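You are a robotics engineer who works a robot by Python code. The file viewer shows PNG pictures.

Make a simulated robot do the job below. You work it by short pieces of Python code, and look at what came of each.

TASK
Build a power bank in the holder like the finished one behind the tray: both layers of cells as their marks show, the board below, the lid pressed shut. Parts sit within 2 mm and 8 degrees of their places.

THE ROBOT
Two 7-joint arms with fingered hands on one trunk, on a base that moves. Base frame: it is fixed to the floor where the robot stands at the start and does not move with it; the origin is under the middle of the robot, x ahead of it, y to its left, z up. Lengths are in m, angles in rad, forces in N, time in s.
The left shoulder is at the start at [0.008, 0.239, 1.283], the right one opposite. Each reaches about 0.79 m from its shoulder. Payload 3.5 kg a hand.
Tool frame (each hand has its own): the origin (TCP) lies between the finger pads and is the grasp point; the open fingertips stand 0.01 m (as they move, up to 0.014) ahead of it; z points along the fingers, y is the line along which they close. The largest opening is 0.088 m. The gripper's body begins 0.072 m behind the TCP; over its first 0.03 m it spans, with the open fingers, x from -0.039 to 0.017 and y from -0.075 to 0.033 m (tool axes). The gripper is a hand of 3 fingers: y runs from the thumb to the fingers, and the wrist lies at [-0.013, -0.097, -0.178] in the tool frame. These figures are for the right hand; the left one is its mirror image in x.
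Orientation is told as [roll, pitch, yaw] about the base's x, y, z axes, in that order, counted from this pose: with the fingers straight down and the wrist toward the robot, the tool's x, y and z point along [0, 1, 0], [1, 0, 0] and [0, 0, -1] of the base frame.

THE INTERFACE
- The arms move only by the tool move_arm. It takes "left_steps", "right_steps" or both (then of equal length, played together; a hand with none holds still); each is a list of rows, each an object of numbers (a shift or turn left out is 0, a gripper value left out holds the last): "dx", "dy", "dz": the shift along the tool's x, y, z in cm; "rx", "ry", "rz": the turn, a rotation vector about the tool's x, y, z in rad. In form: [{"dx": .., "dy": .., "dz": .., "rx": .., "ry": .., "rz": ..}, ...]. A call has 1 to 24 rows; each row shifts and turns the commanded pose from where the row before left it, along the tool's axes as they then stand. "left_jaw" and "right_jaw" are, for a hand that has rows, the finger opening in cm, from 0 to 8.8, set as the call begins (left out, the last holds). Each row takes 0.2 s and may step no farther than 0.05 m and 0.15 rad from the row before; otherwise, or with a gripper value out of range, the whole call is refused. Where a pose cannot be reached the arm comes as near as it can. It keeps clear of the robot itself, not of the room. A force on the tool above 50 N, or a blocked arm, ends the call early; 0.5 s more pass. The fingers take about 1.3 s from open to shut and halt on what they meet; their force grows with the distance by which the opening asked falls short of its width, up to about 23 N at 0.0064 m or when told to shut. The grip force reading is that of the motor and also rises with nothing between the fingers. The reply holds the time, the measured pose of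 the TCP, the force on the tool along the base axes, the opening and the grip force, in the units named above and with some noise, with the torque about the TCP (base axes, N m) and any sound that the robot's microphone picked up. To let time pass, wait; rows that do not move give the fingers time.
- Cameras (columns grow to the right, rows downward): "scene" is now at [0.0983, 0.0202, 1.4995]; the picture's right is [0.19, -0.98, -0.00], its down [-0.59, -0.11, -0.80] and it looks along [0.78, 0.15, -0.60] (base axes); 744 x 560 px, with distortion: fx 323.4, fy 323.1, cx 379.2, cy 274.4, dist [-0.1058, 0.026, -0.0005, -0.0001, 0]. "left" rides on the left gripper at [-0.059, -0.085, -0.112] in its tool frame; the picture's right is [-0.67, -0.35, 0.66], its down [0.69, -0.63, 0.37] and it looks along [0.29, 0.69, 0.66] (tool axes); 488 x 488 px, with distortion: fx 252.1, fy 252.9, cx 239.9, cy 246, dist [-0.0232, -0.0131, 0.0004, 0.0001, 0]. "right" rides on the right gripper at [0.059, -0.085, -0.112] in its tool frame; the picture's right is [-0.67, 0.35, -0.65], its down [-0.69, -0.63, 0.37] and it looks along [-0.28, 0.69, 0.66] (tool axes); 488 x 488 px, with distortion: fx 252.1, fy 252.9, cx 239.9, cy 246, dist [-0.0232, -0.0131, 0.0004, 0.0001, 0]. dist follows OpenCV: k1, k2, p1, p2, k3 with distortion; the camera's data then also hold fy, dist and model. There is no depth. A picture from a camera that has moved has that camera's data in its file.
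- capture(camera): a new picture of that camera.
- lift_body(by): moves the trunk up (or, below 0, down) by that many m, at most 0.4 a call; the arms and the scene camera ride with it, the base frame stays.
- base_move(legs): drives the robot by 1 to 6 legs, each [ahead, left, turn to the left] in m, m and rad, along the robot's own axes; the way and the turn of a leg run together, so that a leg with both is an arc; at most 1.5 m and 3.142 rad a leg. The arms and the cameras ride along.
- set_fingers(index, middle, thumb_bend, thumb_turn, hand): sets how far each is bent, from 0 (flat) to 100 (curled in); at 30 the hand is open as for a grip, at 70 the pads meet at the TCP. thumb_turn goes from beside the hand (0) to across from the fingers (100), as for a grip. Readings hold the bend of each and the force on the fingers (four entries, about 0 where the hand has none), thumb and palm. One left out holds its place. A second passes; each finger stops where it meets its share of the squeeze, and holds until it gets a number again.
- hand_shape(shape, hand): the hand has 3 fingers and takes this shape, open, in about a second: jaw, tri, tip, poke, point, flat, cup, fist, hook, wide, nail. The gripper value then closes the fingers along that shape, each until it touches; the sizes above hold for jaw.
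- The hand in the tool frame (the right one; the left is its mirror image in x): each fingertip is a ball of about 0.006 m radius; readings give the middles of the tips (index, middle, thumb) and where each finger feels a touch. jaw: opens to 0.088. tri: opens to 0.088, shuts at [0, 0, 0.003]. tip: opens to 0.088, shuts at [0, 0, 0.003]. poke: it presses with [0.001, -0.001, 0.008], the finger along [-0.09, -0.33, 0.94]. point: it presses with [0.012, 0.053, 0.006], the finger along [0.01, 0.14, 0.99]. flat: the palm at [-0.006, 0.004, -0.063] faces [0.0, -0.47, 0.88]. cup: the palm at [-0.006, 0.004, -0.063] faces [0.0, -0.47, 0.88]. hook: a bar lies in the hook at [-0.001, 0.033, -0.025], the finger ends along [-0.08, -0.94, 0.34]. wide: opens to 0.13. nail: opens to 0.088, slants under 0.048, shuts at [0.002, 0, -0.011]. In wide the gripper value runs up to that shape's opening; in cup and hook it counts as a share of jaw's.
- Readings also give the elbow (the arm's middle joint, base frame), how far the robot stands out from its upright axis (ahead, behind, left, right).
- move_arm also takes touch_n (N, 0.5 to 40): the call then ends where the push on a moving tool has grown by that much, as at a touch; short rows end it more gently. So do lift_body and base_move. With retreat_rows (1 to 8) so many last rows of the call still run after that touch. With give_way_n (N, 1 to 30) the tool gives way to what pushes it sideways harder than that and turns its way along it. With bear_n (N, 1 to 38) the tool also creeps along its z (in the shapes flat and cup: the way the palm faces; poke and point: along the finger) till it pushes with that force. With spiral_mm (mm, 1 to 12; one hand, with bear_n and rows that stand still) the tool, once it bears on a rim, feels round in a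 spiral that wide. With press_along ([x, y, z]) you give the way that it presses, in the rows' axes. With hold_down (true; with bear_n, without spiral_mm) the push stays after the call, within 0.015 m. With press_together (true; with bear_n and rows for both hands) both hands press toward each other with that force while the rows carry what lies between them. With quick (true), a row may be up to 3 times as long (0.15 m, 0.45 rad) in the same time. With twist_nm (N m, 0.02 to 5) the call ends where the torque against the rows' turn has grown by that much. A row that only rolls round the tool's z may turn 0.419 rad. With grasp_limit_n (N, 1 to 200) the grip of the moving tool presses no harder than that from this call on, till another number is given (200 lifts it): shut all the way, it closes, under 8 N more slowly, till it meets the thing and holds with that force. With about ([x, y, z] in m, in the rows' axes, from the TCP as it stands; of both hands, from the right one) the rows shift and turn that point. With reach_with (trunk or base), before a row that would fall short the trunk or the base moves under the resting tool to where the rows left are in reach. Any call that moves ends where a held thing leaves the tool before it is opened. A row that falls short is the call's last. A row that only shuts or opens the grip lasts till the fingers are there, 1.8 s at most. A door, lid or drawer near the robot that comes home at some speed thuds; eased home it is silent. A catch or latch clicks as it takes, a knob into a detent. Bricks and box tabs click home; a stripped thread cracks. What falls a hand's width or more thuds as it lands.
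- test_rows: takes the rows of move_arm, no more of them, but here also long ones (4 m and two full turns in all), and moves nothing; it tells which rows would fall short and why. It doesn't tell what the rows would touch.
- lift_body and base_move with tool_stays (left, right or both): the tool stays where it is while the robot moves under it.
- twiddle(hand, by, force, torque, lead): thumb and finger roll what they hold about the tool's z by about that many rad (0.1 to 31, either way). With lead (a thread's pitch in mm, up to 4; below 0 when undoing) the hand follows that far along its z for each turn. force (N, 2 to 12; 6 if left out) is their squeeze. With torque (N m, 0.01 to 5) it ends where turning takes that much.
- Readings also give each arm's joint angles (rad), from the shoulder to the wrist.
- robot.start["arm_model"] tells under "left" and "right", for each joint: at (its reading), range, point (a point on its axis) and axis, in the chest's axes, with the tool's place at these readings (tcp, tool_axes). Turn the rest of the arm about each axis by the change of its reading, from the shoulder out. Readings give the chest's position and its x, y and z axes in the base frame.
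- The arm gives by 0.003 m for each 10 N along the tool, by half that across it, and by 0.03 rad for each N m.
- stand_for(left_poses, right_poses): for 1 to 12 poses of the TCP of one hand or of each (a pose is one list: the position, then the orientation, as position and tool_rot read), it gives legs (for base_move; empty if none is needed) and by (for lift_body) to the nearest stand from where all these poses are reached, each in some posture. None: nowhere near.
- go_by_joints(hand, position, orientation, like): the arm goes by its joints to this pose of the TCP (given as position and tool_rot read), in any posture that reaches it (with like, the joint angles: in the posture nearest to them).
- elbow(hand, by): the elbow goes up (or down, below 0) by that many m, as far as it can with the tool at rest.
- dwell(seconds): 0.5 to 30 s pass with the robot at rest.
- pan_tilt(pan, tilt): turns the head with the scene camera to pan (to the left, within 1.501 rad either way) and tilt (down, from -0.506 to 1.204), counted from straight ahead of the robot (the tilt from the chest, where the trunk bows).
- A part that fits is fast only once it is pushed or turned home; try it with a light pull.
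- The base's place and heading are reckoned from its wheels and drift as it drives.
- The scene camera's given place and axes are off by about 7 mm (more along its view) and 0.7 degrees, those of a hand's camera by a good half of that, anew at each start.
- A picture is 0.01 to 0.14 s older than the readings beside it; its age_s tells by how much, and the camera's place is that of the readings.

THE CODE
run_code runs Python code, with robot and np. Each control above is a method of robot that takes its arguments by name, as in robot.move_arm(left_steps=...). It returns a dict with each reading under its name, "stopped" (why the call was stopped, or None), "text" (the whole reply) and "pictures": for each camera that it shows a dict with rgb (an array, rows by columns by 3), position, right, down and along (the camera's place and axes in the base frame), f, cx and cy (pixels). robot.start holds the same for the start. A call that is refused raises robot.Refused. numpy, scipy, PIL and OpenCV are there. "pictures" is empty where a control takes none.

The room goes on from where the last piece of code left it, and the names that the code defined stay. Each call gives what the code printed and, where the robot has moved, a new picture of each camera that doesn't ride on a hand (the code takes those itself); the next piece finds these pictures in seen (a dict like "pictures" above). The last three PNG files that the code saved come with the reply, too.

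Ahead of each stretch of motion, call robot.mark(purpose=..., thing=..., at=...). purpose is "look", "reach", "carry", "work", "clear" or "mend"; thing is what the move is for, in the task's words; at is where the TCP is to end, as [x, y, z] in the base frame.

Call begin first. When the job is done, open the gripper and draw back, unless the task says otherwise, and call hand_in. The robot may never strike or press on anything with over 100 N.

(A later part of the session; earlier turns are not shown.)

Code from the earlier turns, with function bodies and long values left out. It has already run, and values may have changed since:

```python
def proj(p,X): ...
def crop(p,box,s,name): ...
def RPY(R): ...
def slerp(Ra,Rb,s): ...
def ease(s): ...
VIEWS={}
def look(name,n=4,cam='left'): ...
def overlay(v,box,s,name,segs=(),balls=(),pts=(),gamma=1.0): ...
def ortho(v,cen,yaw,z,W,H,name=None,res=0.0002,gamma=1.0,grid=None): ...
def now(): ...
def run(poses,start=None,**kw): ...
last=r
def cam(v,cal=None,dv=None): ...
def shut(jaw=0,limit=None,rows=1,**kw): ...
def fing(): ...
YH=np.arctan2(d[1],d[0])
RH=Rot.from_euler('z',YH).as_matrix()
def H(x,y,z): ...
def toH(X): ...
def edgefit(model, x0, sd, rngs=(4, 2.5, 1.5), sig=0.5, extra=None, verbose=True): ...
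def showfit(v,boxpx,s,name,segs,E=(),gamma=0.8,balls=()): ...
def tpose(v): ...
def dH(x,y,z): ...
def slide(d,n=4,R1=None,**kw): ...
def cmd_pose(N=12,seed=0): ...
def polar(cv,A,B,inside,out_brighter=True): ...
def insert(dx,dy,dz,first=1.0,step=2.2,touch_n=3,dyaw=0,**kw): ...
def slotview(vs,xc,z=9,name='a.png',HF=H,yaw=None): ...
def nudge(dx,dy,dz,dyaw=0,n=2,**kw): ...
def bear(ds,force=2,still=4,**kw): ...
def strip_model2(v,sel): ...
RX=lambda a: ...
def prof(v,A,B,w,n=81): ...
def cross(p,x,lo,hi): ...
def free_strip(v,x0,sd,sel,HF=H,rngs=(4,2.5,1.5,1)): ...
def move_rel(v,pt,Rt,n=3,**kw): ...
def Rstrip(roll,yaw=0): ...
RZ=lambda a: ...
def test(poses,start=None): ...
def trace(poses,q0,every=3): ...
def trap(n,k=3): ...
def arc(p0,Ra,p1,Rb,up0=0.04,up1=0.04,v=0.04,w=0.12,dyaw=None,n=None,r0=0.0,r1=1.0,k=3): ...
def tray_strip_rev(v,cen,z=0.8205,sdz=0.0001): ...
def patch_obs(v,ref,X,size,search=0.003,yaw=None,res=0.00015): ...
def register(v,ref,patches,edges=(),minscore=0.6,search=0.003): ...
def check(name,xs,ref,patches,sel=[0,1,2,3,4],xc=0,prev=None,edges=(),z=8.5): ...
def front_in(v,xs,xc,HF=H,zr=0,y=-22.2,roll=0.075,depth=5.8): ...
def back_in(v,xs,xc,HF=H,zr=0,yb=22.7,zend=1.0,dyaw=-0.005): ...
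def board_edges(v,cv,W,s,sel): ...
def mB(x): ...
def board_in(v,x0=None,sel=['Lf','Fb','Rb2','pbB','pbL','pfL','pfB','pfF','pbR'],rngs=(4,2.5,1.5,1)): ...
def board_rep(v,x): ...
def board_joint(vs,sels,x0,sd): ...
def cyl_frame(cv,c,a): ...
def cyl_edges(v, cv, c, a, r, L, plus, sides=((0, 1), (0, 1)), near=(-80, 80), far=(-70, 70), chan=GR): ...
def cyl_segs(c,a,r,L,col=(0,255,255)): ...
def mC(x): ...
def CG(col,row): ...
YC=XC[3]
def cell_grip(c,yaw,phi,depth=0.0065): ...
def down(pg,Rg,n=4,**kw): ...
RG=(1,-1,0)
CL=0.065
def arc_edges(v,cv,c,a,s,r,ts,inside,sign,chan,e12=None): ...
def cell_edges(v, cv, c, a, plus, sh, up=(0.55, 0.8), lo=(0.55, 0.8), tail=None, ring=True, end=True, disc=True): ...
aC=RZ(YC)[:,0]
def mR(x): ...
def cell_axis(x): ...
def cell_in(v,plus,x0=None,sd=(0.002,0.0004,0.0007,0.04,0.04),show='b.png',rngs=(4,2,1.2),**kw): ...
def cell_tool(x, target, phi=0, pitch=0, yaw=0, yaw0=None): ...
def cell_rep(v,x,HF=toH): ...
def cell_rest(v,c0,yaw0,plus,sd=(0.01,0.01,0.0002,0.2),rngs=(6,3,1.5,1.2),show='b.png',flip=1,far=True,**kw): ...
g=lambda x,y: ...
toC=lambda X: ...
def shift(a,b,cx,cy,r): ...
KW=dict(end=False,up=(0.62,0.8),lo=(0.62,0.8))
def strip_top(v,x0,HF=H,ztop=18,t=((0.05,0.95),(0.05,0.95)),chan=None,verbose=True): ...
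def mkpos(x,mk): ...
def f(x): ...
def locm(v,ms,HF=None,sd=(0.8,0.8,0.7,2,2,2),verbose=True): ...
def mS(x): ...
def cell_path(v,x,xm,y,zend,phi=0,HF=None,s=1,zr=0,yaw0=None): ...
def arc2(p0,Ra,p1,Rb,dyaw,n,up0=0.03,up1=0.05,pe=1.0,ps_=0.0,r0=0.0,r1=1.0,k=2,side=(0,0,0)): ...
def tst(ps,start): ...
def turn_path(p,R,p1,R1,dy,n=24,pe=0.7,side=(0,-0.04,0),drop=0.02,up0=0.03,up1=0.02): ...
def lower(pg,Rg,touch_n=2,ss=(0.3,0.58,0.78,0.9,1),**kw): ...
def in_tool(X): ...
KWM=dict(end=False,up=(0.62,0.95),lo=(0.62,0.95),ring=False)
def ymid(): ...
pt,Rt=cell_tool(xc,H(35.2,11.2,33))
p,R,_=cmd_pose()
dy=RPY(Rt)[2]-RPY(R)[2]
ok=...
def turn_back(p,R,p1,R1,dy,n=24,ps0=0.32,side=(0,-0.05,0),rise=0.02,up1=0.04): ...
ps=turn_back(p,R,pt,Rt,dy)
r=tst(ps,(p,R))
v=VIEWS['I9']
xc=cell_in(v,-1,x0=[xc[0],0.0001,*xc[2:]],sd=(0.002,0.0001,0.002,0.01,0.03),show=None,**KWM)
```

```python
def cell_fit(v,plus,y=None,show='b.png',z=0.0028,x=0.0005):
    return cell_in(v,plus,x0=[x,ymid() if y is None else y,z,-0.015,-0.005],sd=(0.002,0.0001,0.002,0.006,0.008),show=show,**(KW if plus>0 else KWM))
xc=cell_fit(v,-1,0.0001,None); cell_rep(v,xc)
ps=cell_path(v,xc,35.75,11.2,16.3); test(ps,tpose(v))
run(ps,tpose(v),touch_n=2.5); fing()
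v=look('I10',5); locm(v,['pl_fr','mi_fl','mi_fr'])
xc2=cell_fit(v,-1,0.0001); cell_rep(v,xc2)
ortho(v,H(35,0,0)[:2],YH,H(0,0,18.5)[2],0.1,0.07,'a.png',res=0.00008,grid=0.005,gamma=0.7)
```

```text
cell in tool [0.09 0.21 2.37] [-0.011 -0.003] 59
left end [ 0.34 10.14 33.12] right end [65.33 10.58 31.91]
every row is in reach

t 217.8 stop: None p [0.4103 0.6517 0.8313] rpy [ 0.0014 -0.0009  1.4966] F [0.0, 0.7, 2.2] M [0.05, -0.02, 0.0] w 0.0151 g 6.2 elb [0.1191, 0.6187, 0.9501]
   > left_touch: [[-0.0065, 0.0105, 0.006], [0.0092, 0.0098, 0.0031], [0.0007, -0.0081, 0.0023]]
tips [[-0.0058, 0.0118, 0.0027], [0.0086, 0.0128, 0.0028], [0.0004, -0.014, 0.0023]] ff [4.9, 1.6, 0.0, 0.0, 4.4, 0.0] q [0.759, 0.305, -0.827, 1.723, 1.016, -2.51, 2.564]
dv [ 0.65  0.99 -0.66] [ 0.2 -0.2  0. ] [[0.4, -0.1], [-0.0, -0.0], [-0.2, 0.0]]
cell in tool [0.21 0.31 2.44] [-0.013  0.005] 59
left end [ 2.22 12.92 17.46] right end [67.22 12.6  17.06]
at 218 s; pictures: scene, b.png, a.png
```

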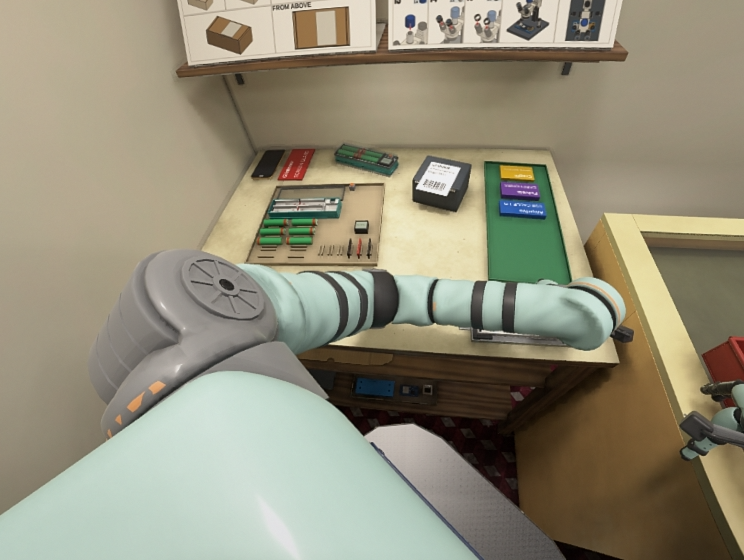

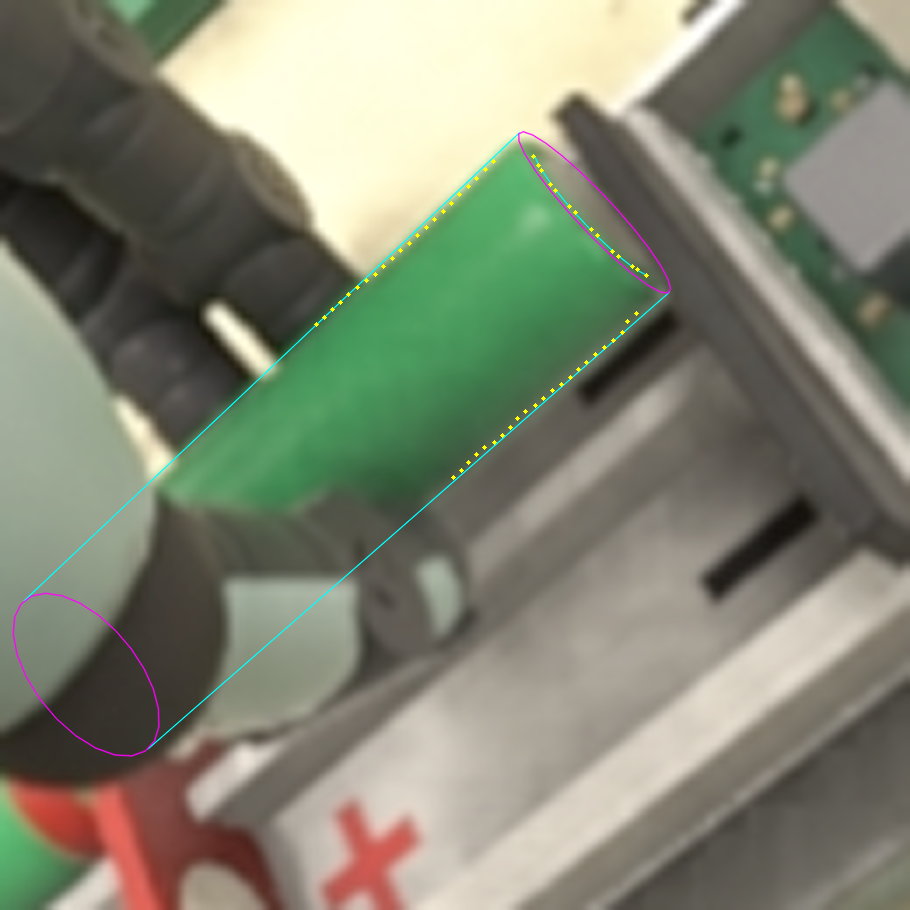

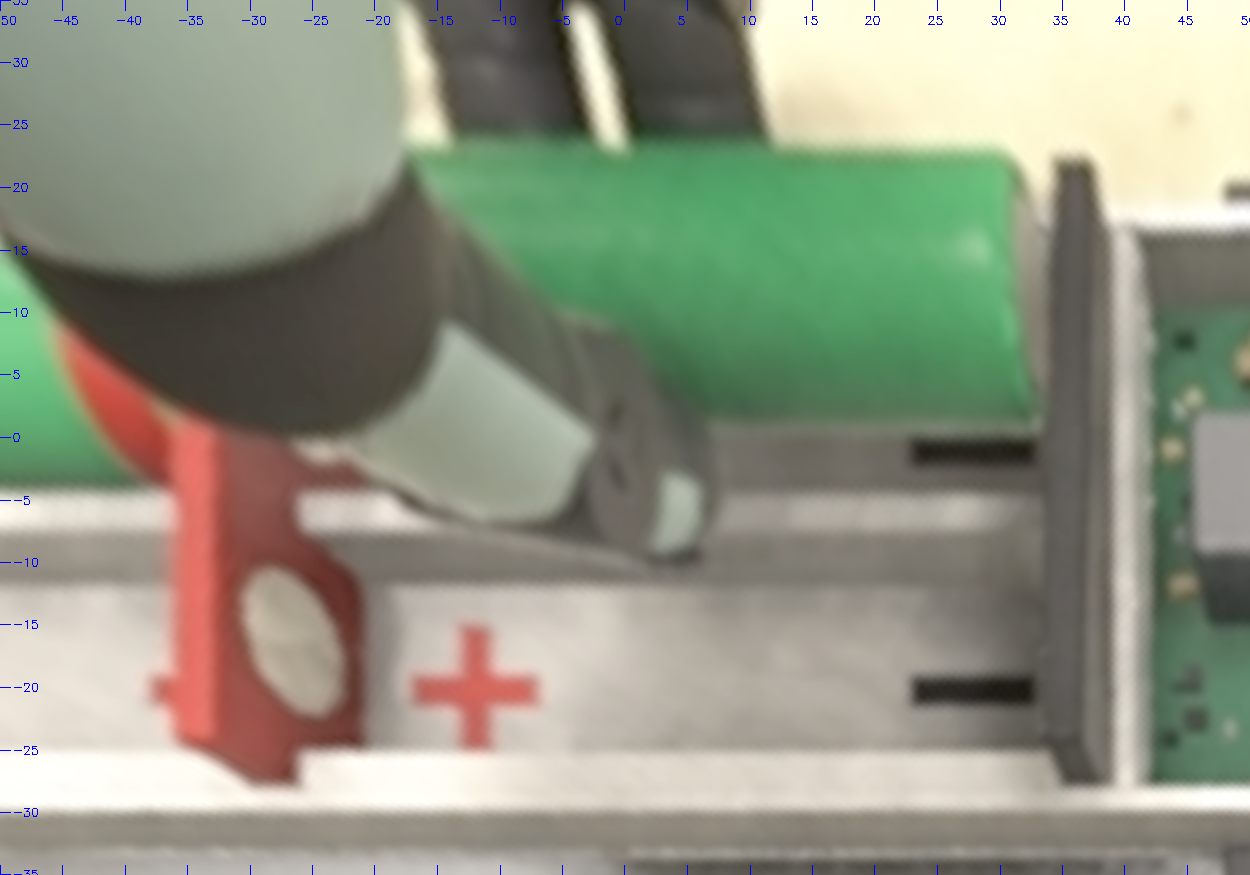

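```python
def release(name,xm,y,marks,HF=None,zs=9,rise=0.028,jaw=2.1,d=(0,0,0.4),R1=None):
    HF=HF or H
    robot.mark(purpose='clear',thing='cell',at=(now()[0]+[0,0,rise]).round(4).tolist())
    p,R=now(); R1=R if R1 is None else R1; q=p+dH(*d)
    run([(q,R)]*3+[(q+[0,0,rise*s],slerp(R,R1,s)) for s in(0.12,0.45,0.8,1)],(p,R),left_jaw=jaw)
    v=look(name,5); locm(v,marks,HF)
    overlay(v,(205,220,375,390),6,'a.png',segs=cyl_segs(HF(xm,y,zs),HF(1,0,0)*1000-HF(0,0,0)*1000,0.009,CL)); return v
v=release('I11',35.75,11.2,['pl_fr','mi_fl','mi_fr'],d=(0.3,-0.6,0.4))
```

```text
t 220.9 stop: None p [0.4114 0.6519 0.8568] rpy [-0.     -0.0005  1.4977] F [0.1, 0.0, -0.8] M [0.0, 0.02, 0.01] w 0.0221 g 0.2 elb [0.1246, 0.6102, 0.9453]
dv [-0.9   0.89  0.3 ] [ 0.2  0.9 -0.7] [[0.3, -0.2], [-0.2, 0.0], [-0.1, 0.2]]
at 221 s; pictures: scene, a.png
```

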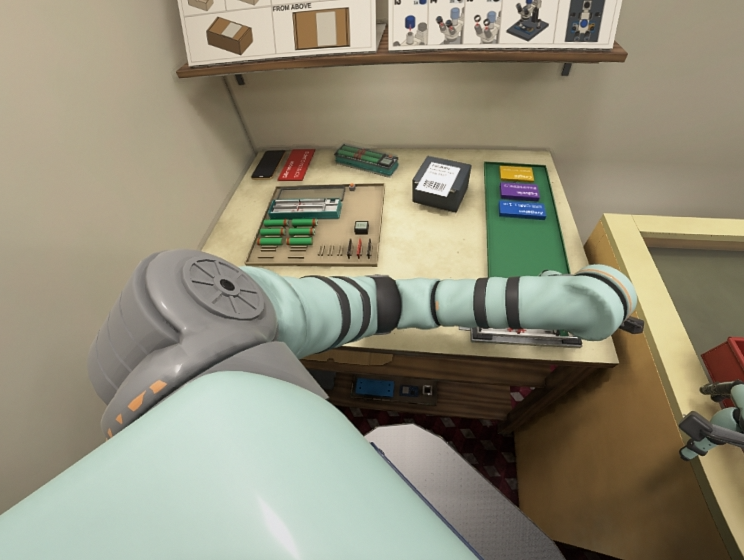

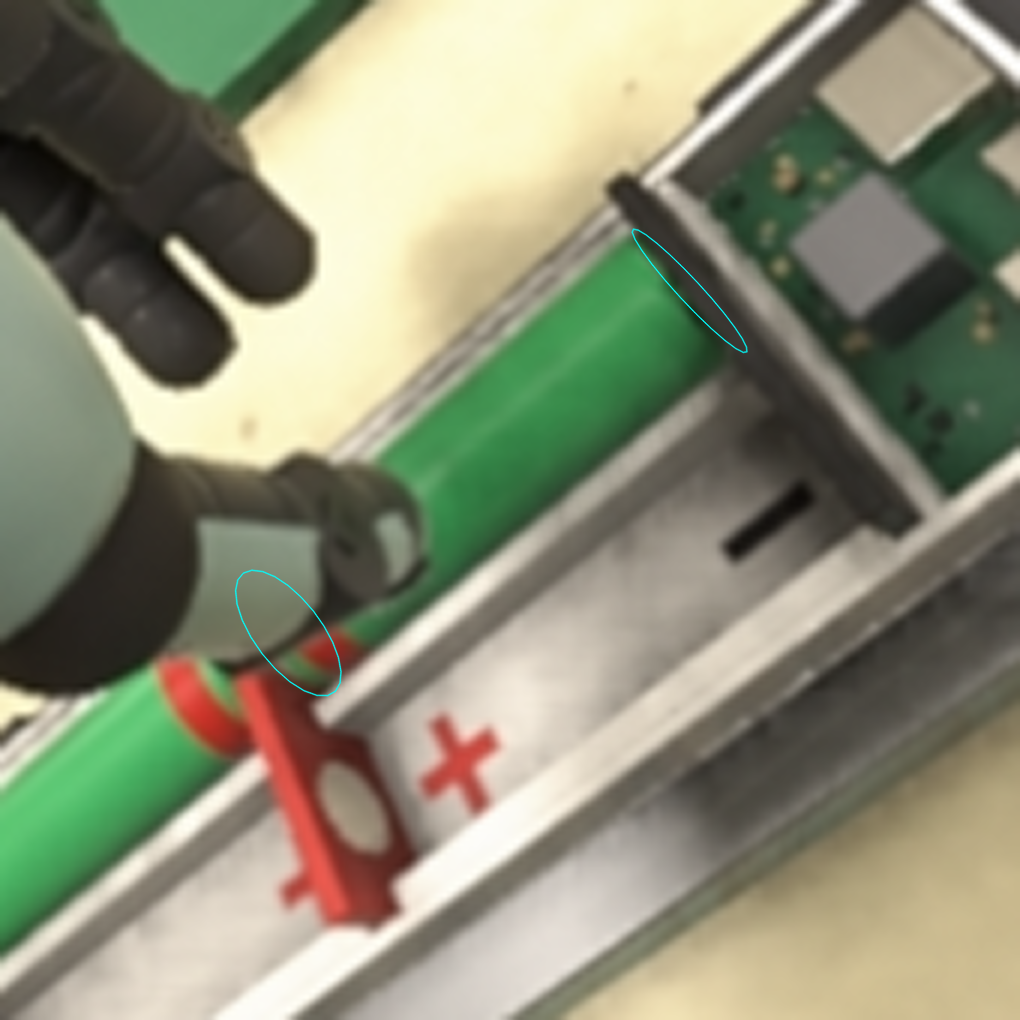

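```python
pg,Rg=cell_grip(CG(0,2),np.pi/2+YC,0.07,depth=0.008)
robot.mark(purpose='reach',thing='cell',at=pg.round(4).tolist())
p,R,_=cmd_pose(); ps=arc(p,R,pg+[0,0,0.016],Rg,0.03,0.05); r=tst(ps,(p,R)); print(len(ps),r); assert r[2].startswith('every')
run(ps,(p,R),left_jaw=1.9); fing()
v=look('J1',4); crop(v,(0,0,488,488),2,'a.png')
xd=cell_rest(v,CG(0,2),YC,1,sd=(0.003,0.003,0.00002,0.01),up=(0.62,0.8),lo=(0.62,0.8),far=False,rngs=(4,2,1.2)); print(CG(0,2),in_tool(xd[:3]))
```

```text
18 (np.float64(0.005), np.float64(3.79), 'every row is in reach')
t 225.4 stop: None p [-0.0866  0.9037  0.8344] rpy [-0.0016 -0.0708  1.5302] F [-0.6, 0.2, 1.2] M [-0.02, -0.01, 0.0] w 0.0191 g 0.1 elb [-0.2548, 0.5598, 1.0764]
tips [[-0.0048, 0.0149, 0.0035], [0.0084, 0.0146, 0.0024], [-0.0003, -0.0163, 0.0014]] ff [0.0, 0.0, 0.0, 0.1, 0.0, 0.0] q [-0.48, 1.126, 0.318, 1.791, 0.895, -0.991, 1.159]
cell [-0.0864  0.9024  0.8104 -0.0353] 72
[-0.0857  0.9024  0.8104] [-0.13 -3.   23.91]
at 225 s; pictures: scene, a.png, b.png
```

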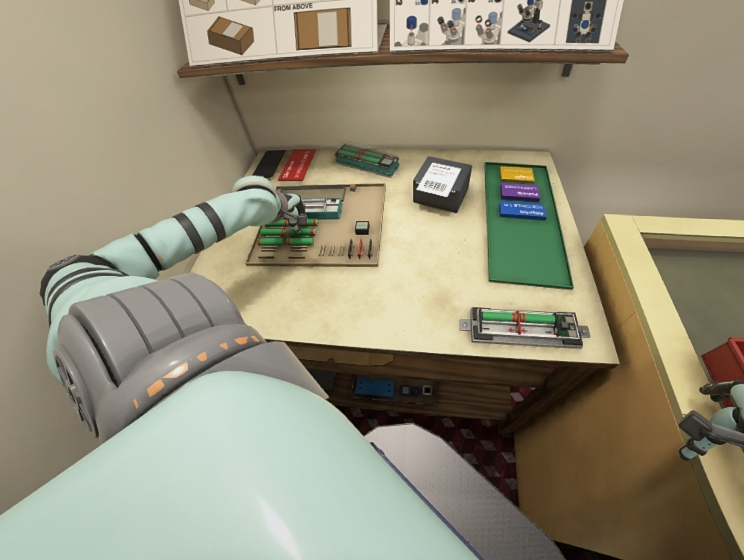

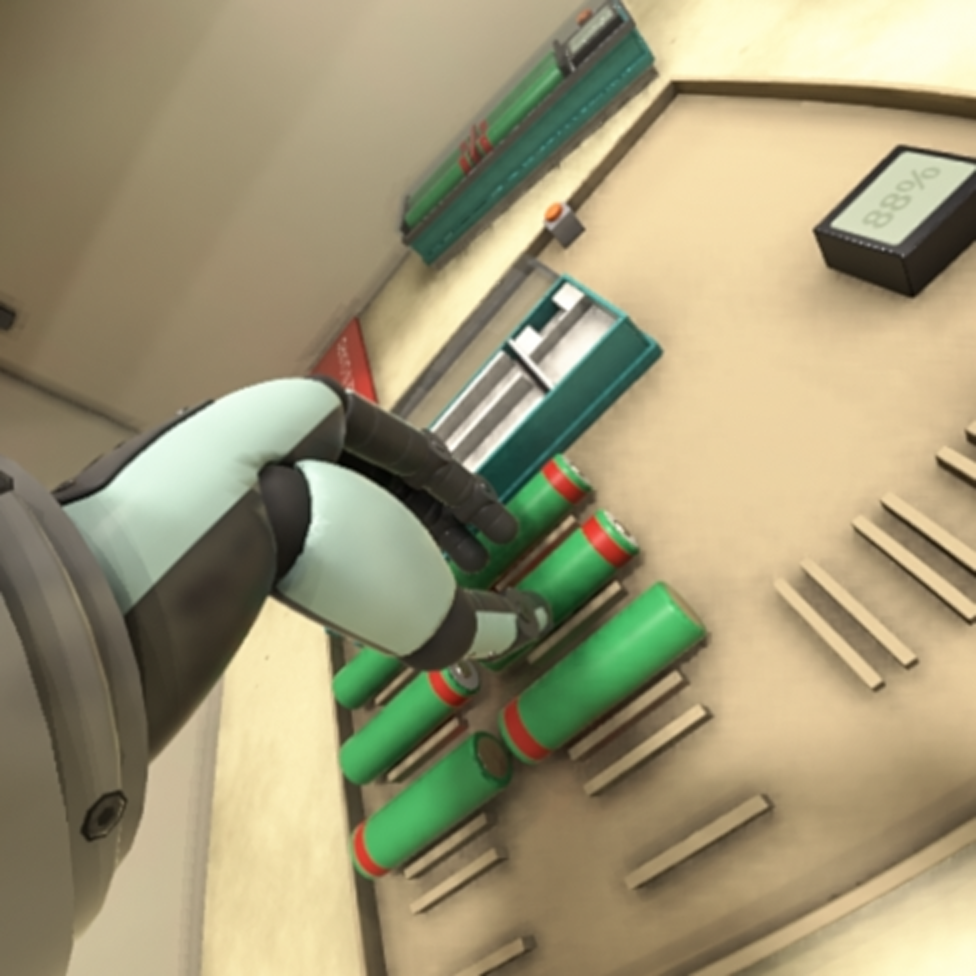

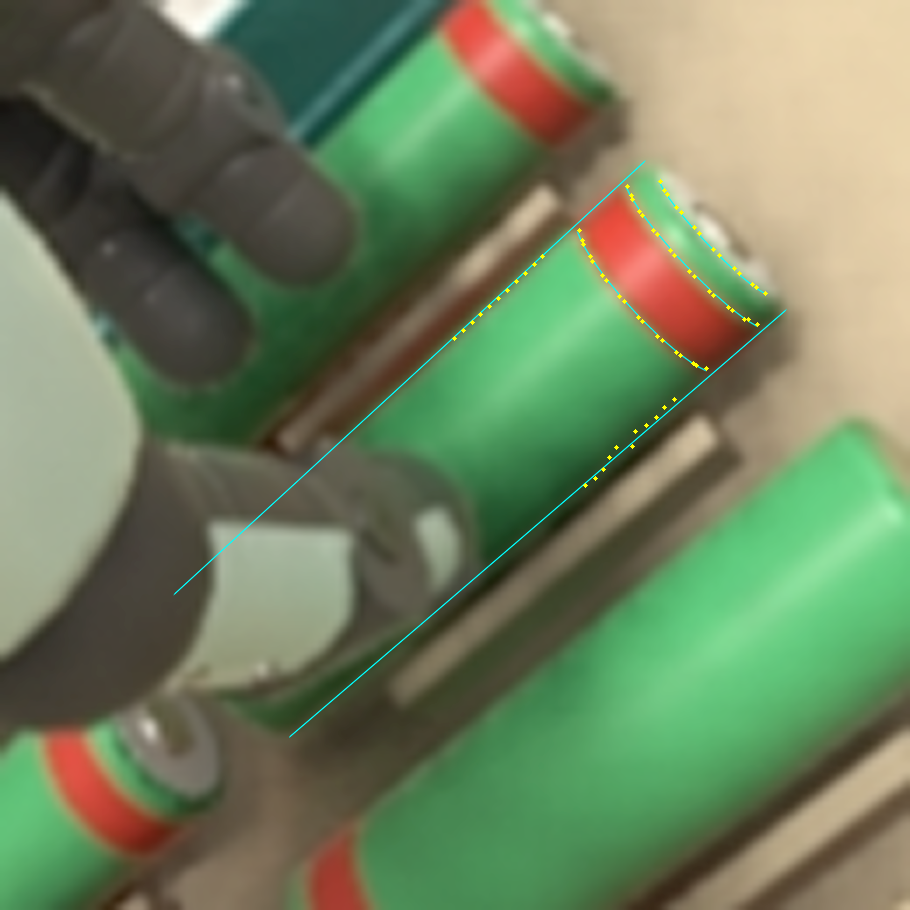

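```python
def slide_out(c0,yaw,phi,dist,depth=0.008):
    pg,Rg=cell_grip(c0,yaw,phi,depth=depth)
    lower(pg,Rg,ss=(0.35,0.68,0.9,1)); print(in_tool(c0))
    robot.mark(purpose='work',thing='cell',at=(pg+aC*dist).round(4).tolist())
    shut(0,limit=6); fing()
    p,R=now(); e=pg+aC*dist; e[2]=p[2]+0.001
    n=4 if dist<0.04 else 5
    run([(p+(e-p)*[s,s,min(1,3*s)],R) for s in trap(n,1)],(p,R)); fing()
slide_out(xd[:3],np.pi/2+YC,0.07,0.051)
v=look('J2',3)
xd=cell_rest(v,xd[:3]+aC*0.051,YC,1,sd=(0.005,0.003,0.00002,0.02),up=(0.62,0.8),lo=(0.62,0.8),far=False,rngs=(6,3,1.2)); print(in_tool(xd[:3]))
crop(v,(150,150,400,400),4,'a.png')
```

```text
t 226.7 stop: None p [-0.0873  0.9034  0.8185] rpy [-0.001  -0.069   1.5407] F [-0.4, -0.3, 0.6] M [0.0, 0.04, 0.01] w 0.0195 g 0.1 elb [-0.2534, 0.5571, 1.064]
tips [[-0.0048, 0.0149, 0.0035], [0.0084, 0.0146, 0.0024], [-0.0003, -0.0163, 0.0014]] ff [0.0, 0.0, 0.1, 0.0, 0.3, 0.0] q [-0.452, 1.094, 0.283, 1.772, 0.852, -0.983, 1.164]
[-0.91 -1.56  8.04]
t 227.7 stop: None p [-0.0872  0.9033  0.8189] rpy [-0.0015 -0.0694  1.5406] F [-1.5, -0.4, 0.9] M [-0.03, 0.01, 0.03] w 0.0132 g 5.1 elb [-0.2534, 0.5571, 1.064]
   > left_mean force: [0.06, -0.22, 0.53]
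   > left_touch: [[-0.0057, 0.0071, 0.0057], [0.0089, 0.0067, 0.0056], [0.0011, -0.0086, 0.0058]]
tips [[-0.0056, 0.0111, 0.0027], [0.0084, 0.0113, 0.0028], [0.0005, -0.0134, 0.0019]] ff [2.1, 0.9, 0.0, 0.0, 2.8, 0.0] q [-0.452, 1.094, 0.283, 1.773, 0.852, -0.983, 1.164]
t 229.1 stop: None p [-0.0321  0.8975  0.8208] rpy [ 0.0006 -0.0707  1.5419] F [-0.2, 0.8, 1.8] M [0.01, 0.01, -0.01] w 0.0117 g 5.1 elb [-0.2316, 0.5729, 1.0422]
   > left_touch: [[-0.0051, 0.0057, 0.0045], [0.0101, 0.0074, 0.0059], [0.0, -0.0086, 0.0054]]
tips [[-0.0052, 0.0095, 0.0028], [0.0103, 0.0107, 0.0031], [0.0001, -0.0122, 0.0023]] ff [2.1, 1.4, 0.1, 0.1, 2.6, 0.0] q [-0.316, 1.059, 0.195, 1.845, 0.803, -1.159, 1.299]
cell [-0.0338  0.8972  0.8104 -0.0442] 73
[ 1.64 -1.16 10.32]
at 229 s; pictures: scene, b.png, a.png
```

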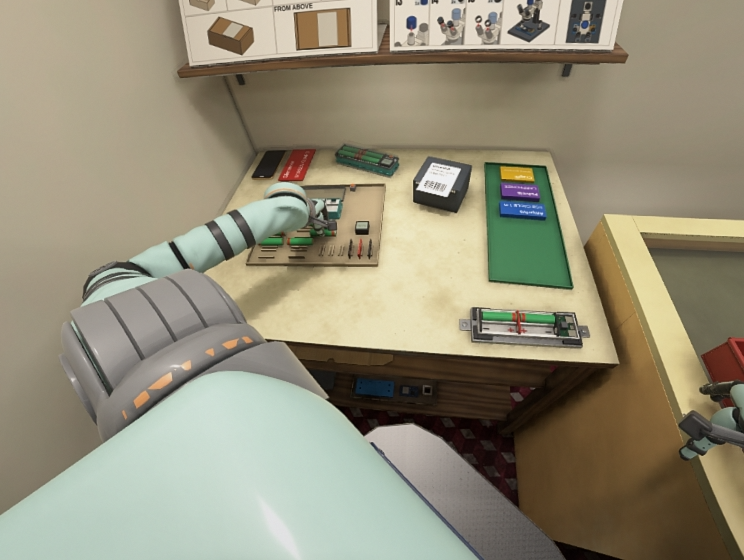

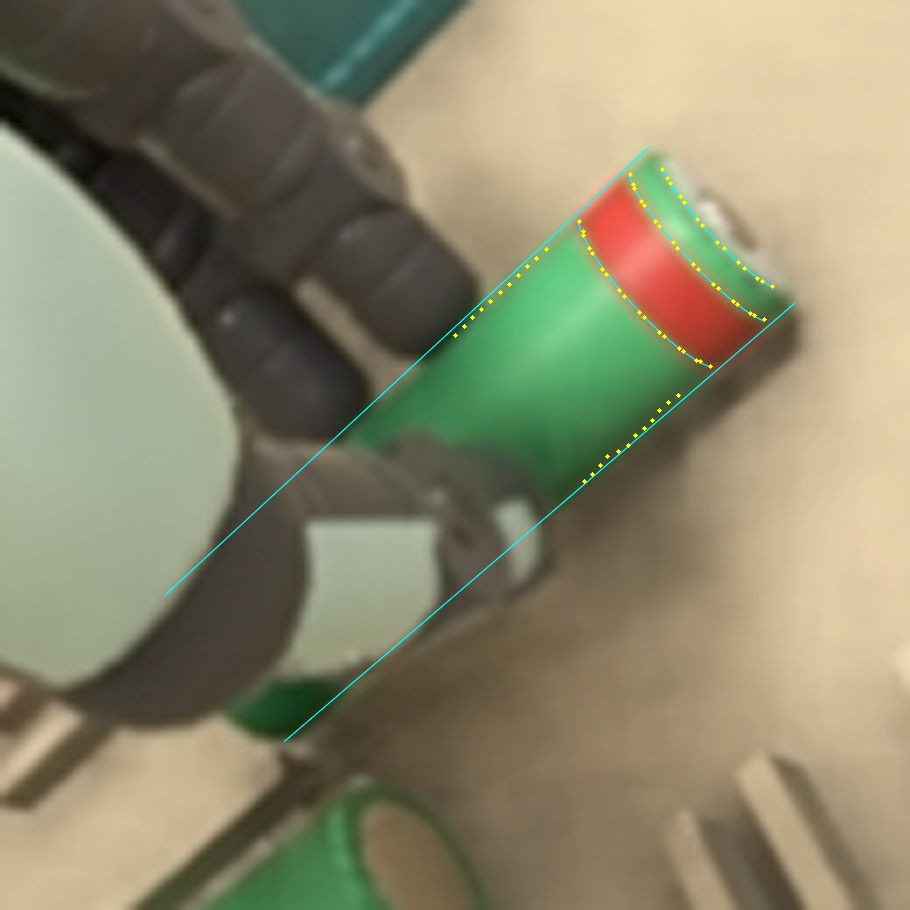

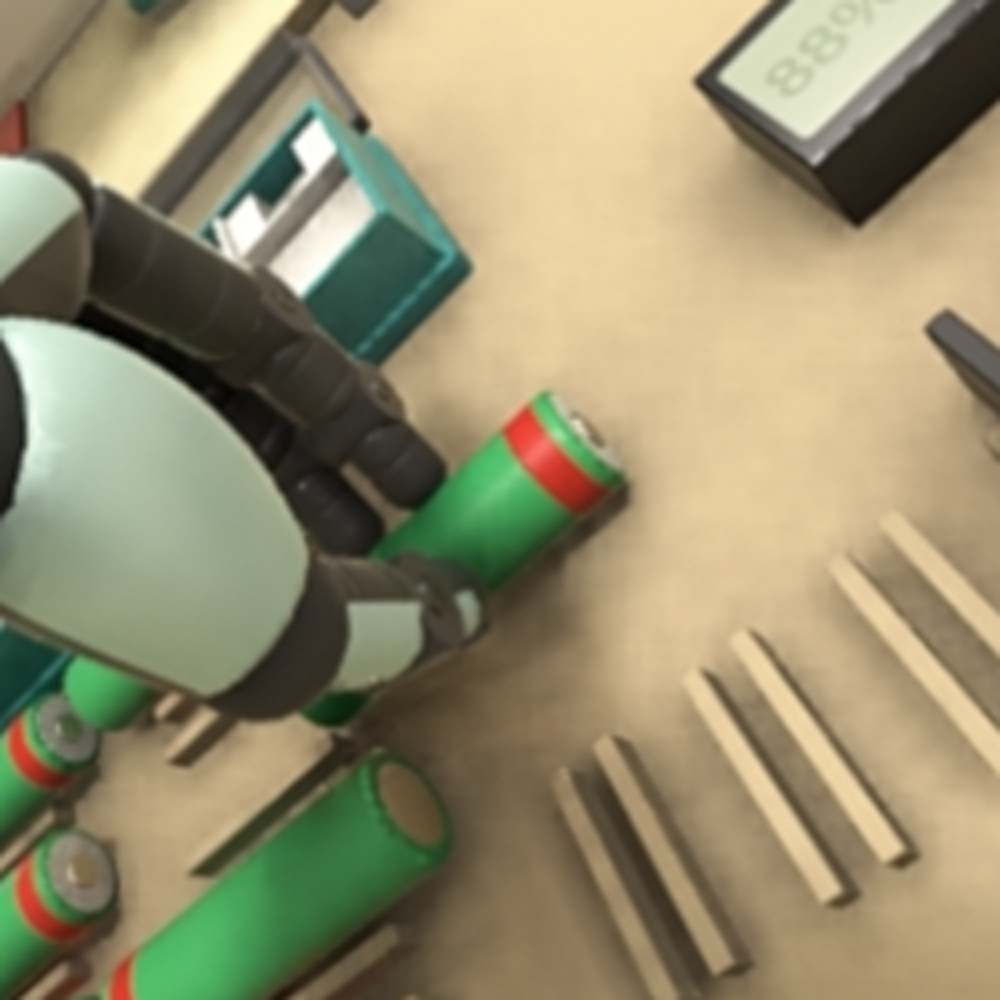

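```python
def touches():
    t=last.get('left_touch'); 
    if t is None: return [None]*3
    if isinstance(t,str): t=eval(t.replace('-,','None,').replace('-]','None]'))
    return [None if (q is None or isinstance(q,str)) else q for q in t[:3]]
def deep(c,yaw,phi,plus,name,at,jaw=2.15,depth=0.0022):
    pg,Rg=cell_grip(c,yaw,phi,depth=depth); p,R=now()
    robot.mark(purpose='reach',thing='cell',at=pg.round(4).tolist())
    run([(p+(pg-p)*s,slerp(R,Rg,min(1,1.5*s))) for s in(0.02,0.35,0.7,1)],(p,R),left_jaw=jaw,touch_n=2.5); fing(); print(in_tool(c))
    up=0.0012 if any(q is not None and q[2]>0.008 for q in touches()) else 0
    p,R=now(); run([(p+[0,0,up],R)]*3,(p,R),left_jaw=0,grasp_limit_n=6); fing()
    robot.mark(purpose='carry',thing='cell',at=np.round(at,4).tolist())
    slide([0,0,0.012],n=2); fing()
    v=look(name,4); return cell_fit(v,plus)
xc=deep(xd[:3],np.pi/2+xd[3],0.01,1,'J3',H(-35,-11,24))
```

```text
t 230.3 stop: None p [-0.0337  0.8983  0.8113] rpy [ 0.0014 -0.014   1.5282] F [0.2, 0.5, -0.6] M [0.02, 0.02, -0.04] w 0.0205 g 0.1 elb [-0.2309, 0.5771, 1.046]
tips [[-0.005, 0.0153, 0.0031], [0.01, 0.0163, 0.0037], [0.0007, -0.0171, 0.0019]] ff [0.2, 0.0, 0.1, 0.0, 0.1, 0.0] q [-0.298, 1.082, 0.171, 1.801, 0.876, -1.152, 1.255]
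[ 0.06 -1.21  0.95]
t 231.6 stop: None p [-0.0338  0.8985  0.8112] rpy [ 0.0013 -0.014   1.5283] F [0.9, -0.1, 0.0] M [-0.03, -0.02, 0.02] w 0.0154 g 6.5 elb [-0.2309, 0.5771, 1.046]
   > left_mean force: [0.11, 0.12, 0.41]
   > left_touch: [[-0.0051, 0.009, 0.0034], [0.0096, 0.0096, 0.0029], [-0.0003, -0.0085, 0.002]]
tips [[-0.0041, 0.0126, 0.0032], [0.0095, 0.0124, 0.0028], [-0.0004, -0.0137, 0.0025]] ff [3.2, 1.9, 0.0, 0.0, 5.1, 0.0] q [-0.298, 1.082, 0.171, 1.801, 0.876, -1.152, 1.255]
t 232.5 stop: None p [-0.0337  0.8978  0.8249] rpy [ 0.0015 -0.0166  1.5283] F [-0.4, -0.6, -0.1] M [0.02, 0.03, -0.01] w 0.0147 g 6.4 elb [-0.2354, 0.581, 1.0518]
   > left_touch: [[-0.0047, 0.0089, 0.0033], [0.0099, 0.0077, 0.003], [0.0, -0.0092, 0.0026]]
tips [[-0.0041, 0.0126, 0.0032], [0.0095, 0.0124, 0.0028], [-0.0004, -0.0137, 0.0025]] ff [3.2, 2.0, 0.0, 0.0, 5.2, 0.0] q [-0.312, 1.105, 0.195, 1.826, 0.909, -1.176, 1.265]
cell in tool [-0.65 -0.4   1.65] [ 0.008 -0.008] 74
at 232 s; pictures: scene, b.png
```

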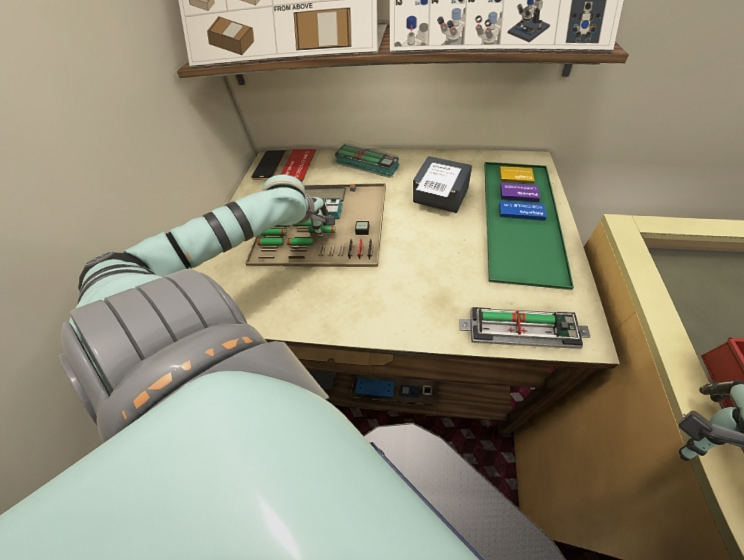

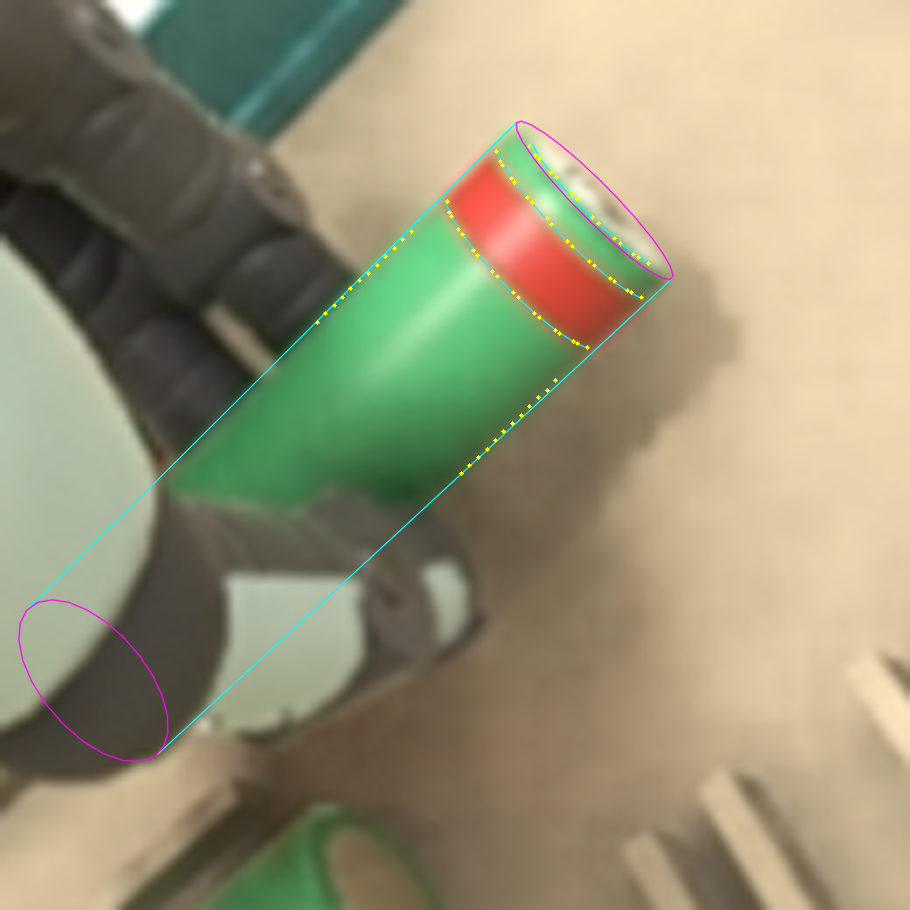

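```python
PH=0.27
pt,Rt=cell_tool(xc,H(-36,-11,33),PH); p,R,_=cmd_pose()
ps=arc(p,R,pt,Rt,0.05,0.045); r=tst(ps,(p,R)); print(len(ps),r); assert r[2].startswith('every')
trace(ps,np.array(last['left_joint angles']),5)
run(ps,(p,R)); fing()
v=look('J4',5); crop(v,(0,0,488,488),2,'c.png')
xc=cell_fit(v,1,(xc[1]+ymid())/2)
locm(v,['pl_fr','mi_fr']); cell_rep(v,xc)
ortho(v,H(-35,0,0)[:2],YH,H(0,0,18.5)[2],0.1,0.07,'a.png',res=0.00008,grid=0.005,gamma=0.7)
```

```text
15 (np.float64(0.022), np.float64(3.91), 'every row is in reach')
0 [-0.31  1.11  0.2   1.83  0.92 -1.19  1.27] 0.0 0.0 elb [-0.23  0.58  1.05] wr [-0.04  0.79  1.01]
5 [-0.09  0.92 -0.03  2.27  0.78 -1.81  1.75] 0.0 0.0 elb [-0.18  0.59  0.99] wr [0.08 0.69 1.03]
10 [ 0.23  0.37 -0.52  2.26  0.44 -2.41  2.  ] 0.0 0.0 elb [-0.02  0.55  0.89] wr [0.24 0.56 1.02]
14 [ 0.34  0.19 -0.74  2.02  0.26 -2.43  2.14] 0.0 0.0 elb [0.05 0.52 0.89] wr [0.31 0.5  0.99]
t 236.3 stop: None p [0.3377 0.6366 0.8419] rpy [ 0.0107 -0.2636  1.4833] F [0.6, 0.9, -0.7] M [0.02, 0.0, 0.0] w 0.0144 g 5.9 elb [0.0497, 0.5344, 0.8918]
   > left_touch: [[-0.0047, 0.0094, 0.0036], [0.0092, 0.0087, 0.0027], [0.0006, -0.0088, 0.002]]
tips [[-0.0041, 0.0126, 0.0032], [0.0095, 0.0124, 0.0028], [-0.0004, -0.0137, 0.0025]] ff [3.1, 2.0, 0.0, 0.0, 5.3, 0.0] q [0.37, 0.201, -0.757, 2.023, 0.34, -2.496, 2.217]
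cell in tool [-0.53 -0.14  2.66] [-0.011 -0.009] 74
dv [-0.46  0.11  0.75] [-0.1 -1.3  1. ] [[0.1, 0.7], [-0.1, -0.5]]
left end [-69.32  -8.36  29.17] right end [-4.33 -9.32 28.98]
at 236 s; pictures: scene, c.png, b.png, a.png
```

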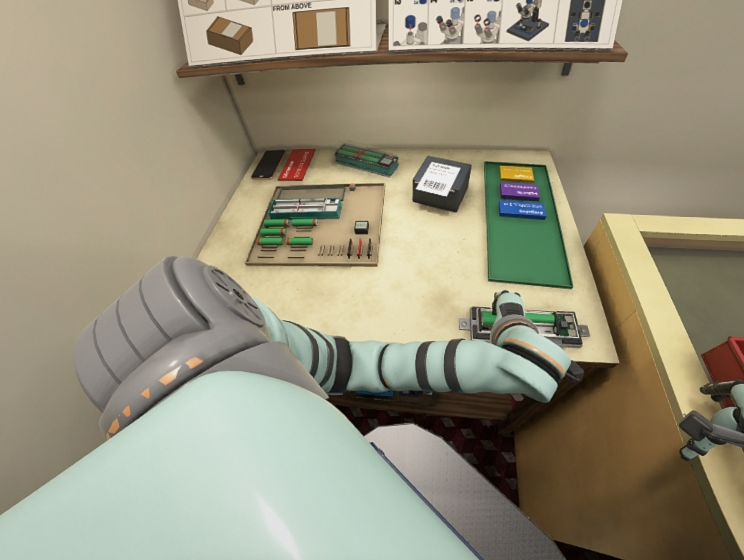

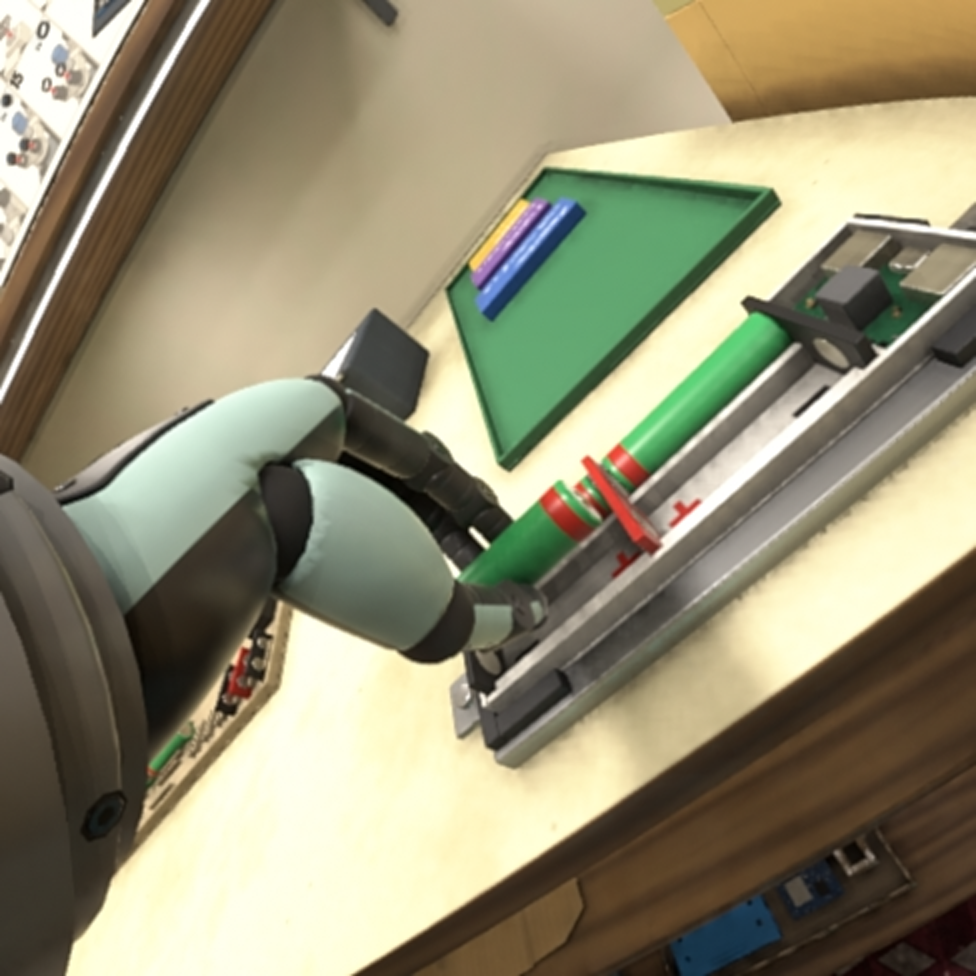

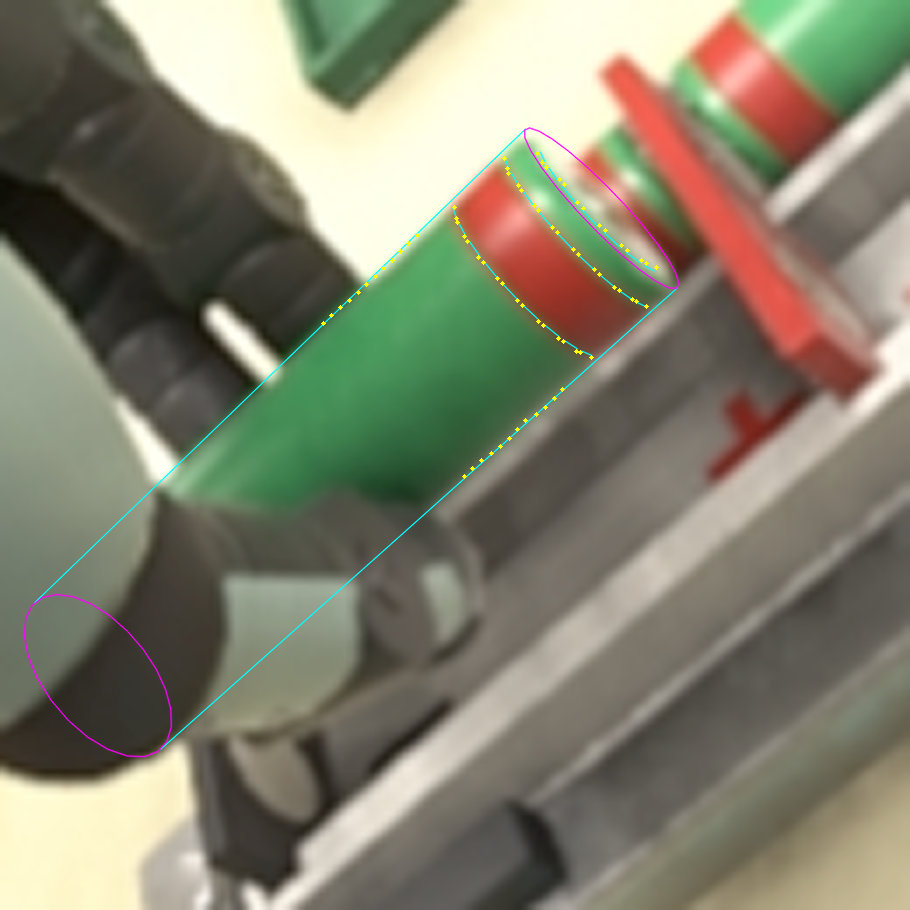

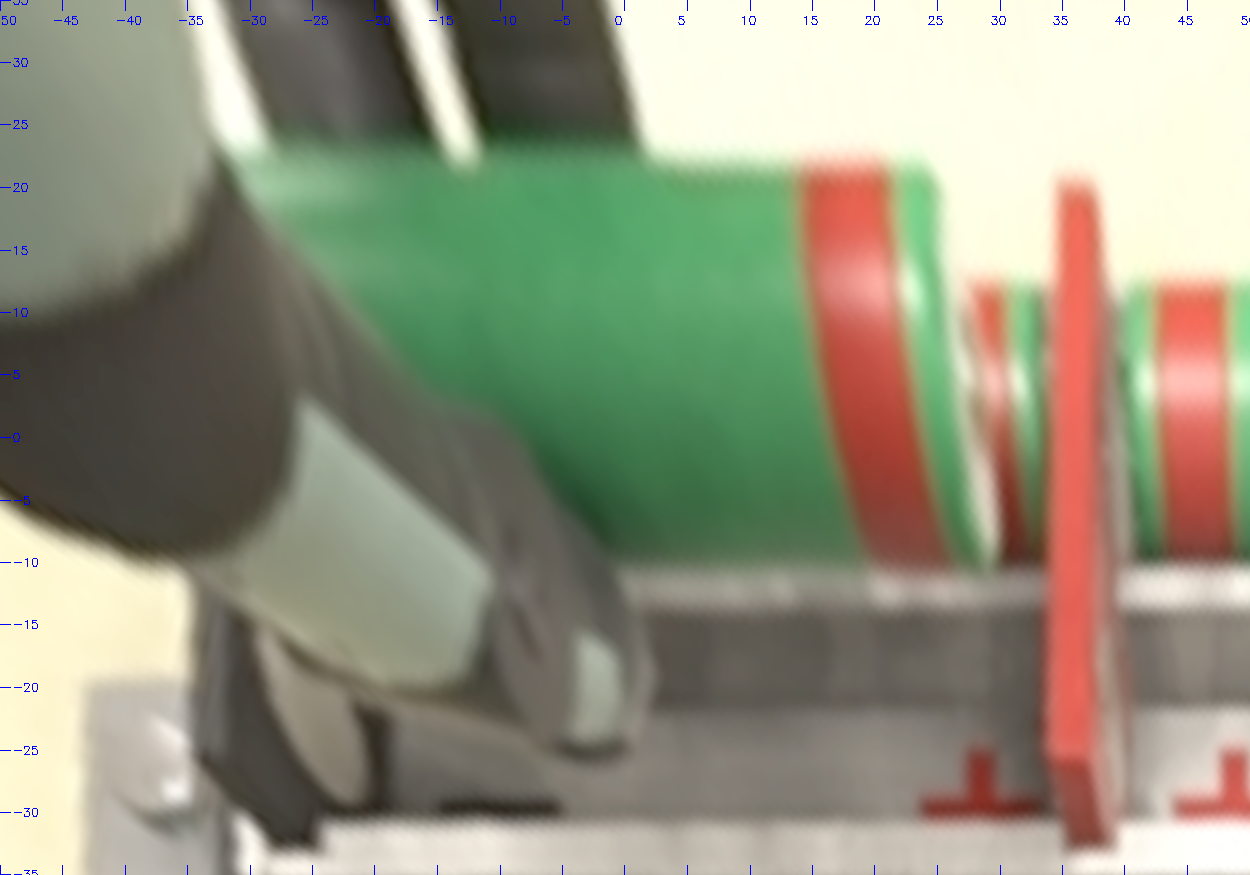

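```python
def loce(v,edges,pts=(),sd=(0.8,1.0,1.0,2,2,2),rngs=(3.5,2,1.2),show=None,bx=(220,150,488,400),s=4):
    def model(x):
        c=cam(v,dv=x); return [(v,c,np.array(e[0]),np.array(e[1]),*e[2:]) for e in edges]
    ex=(lambda x:np.concatenate([(proj(cam(v,dv=x),X)[0]-u)/0.15 for X,u in pts])) if len(pts) else None
    x,E=edgefit(model,np.zeros(6),np.array(sd)*1e-3,rngs=rngs,extra=ex,verbose=False,sig=2.0)
    v['dv']=x; print('dv',(x[:3]@RH*1000).round(2),(x[3:]*1000).round(1),[len(e) for e in E])
    if show: showfit(v,np.array(bx),s,show,[(e[0],e[1]) for e in edges],E)
def LX(v,y,z,x0,x1,bright_back,HF=None):
    HF=HF or H; A,B=HF(x0,y,z),HF(x1,y,z); v['dv']=np.zeros(6)
    return (A,B,0,1,polar(cam(v),A,B,HF((x0+x1)/2,y+2,z),not bright_back))
def LY(v,x,z,y0,y1,chan,right_high,HF=None):
    HF=HF or H; A,B=HF(x,y0,z),HF(x,y1,z); v['dv']=np.zeros(6)
    return (A,B,0,1,polar(cam(v),A,B,HF(x+2,(y0+y1)/2,z),not right_high),chan)
v=VIEWS['J4']
ed=[LX(v,-1.3,8.3,5,62,True),LX(v,-26.1,9.2,-50,100,True),LX(v,-20.5,8.3,-50,-25,False),LX(v,-1.3,8.3,-30,-6,True),
    LY(v,11.4,0,-10,-6.5,RG,True),LY(v,13.4,0,-10,-6.5,RG,False),LY(v,-13.4,0,-10,-6.5,RG,True),LY(v,-11.4,0,-10,-6.5,RG,False)]
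loce(v,ed,show='b.png'); cell_rep(v,xc)
ortho(v,H(-35,0,0)[:2],YH,H(0,0,18.5)[2],0.1,0.07,'a.png',res=0.00008,grid=0.005,gamma=0.7)
```

```text
dv [-0.57  0.55  1.12] [ 0.1  1.3 -1.4] [67, 193, 25, 23, 2, 2, 2, 2]
left end [-69.44  -7.85  29.62] right end [-4.45 -8.95 29.26]
at 236 s; pictures: b.png, a.png
```

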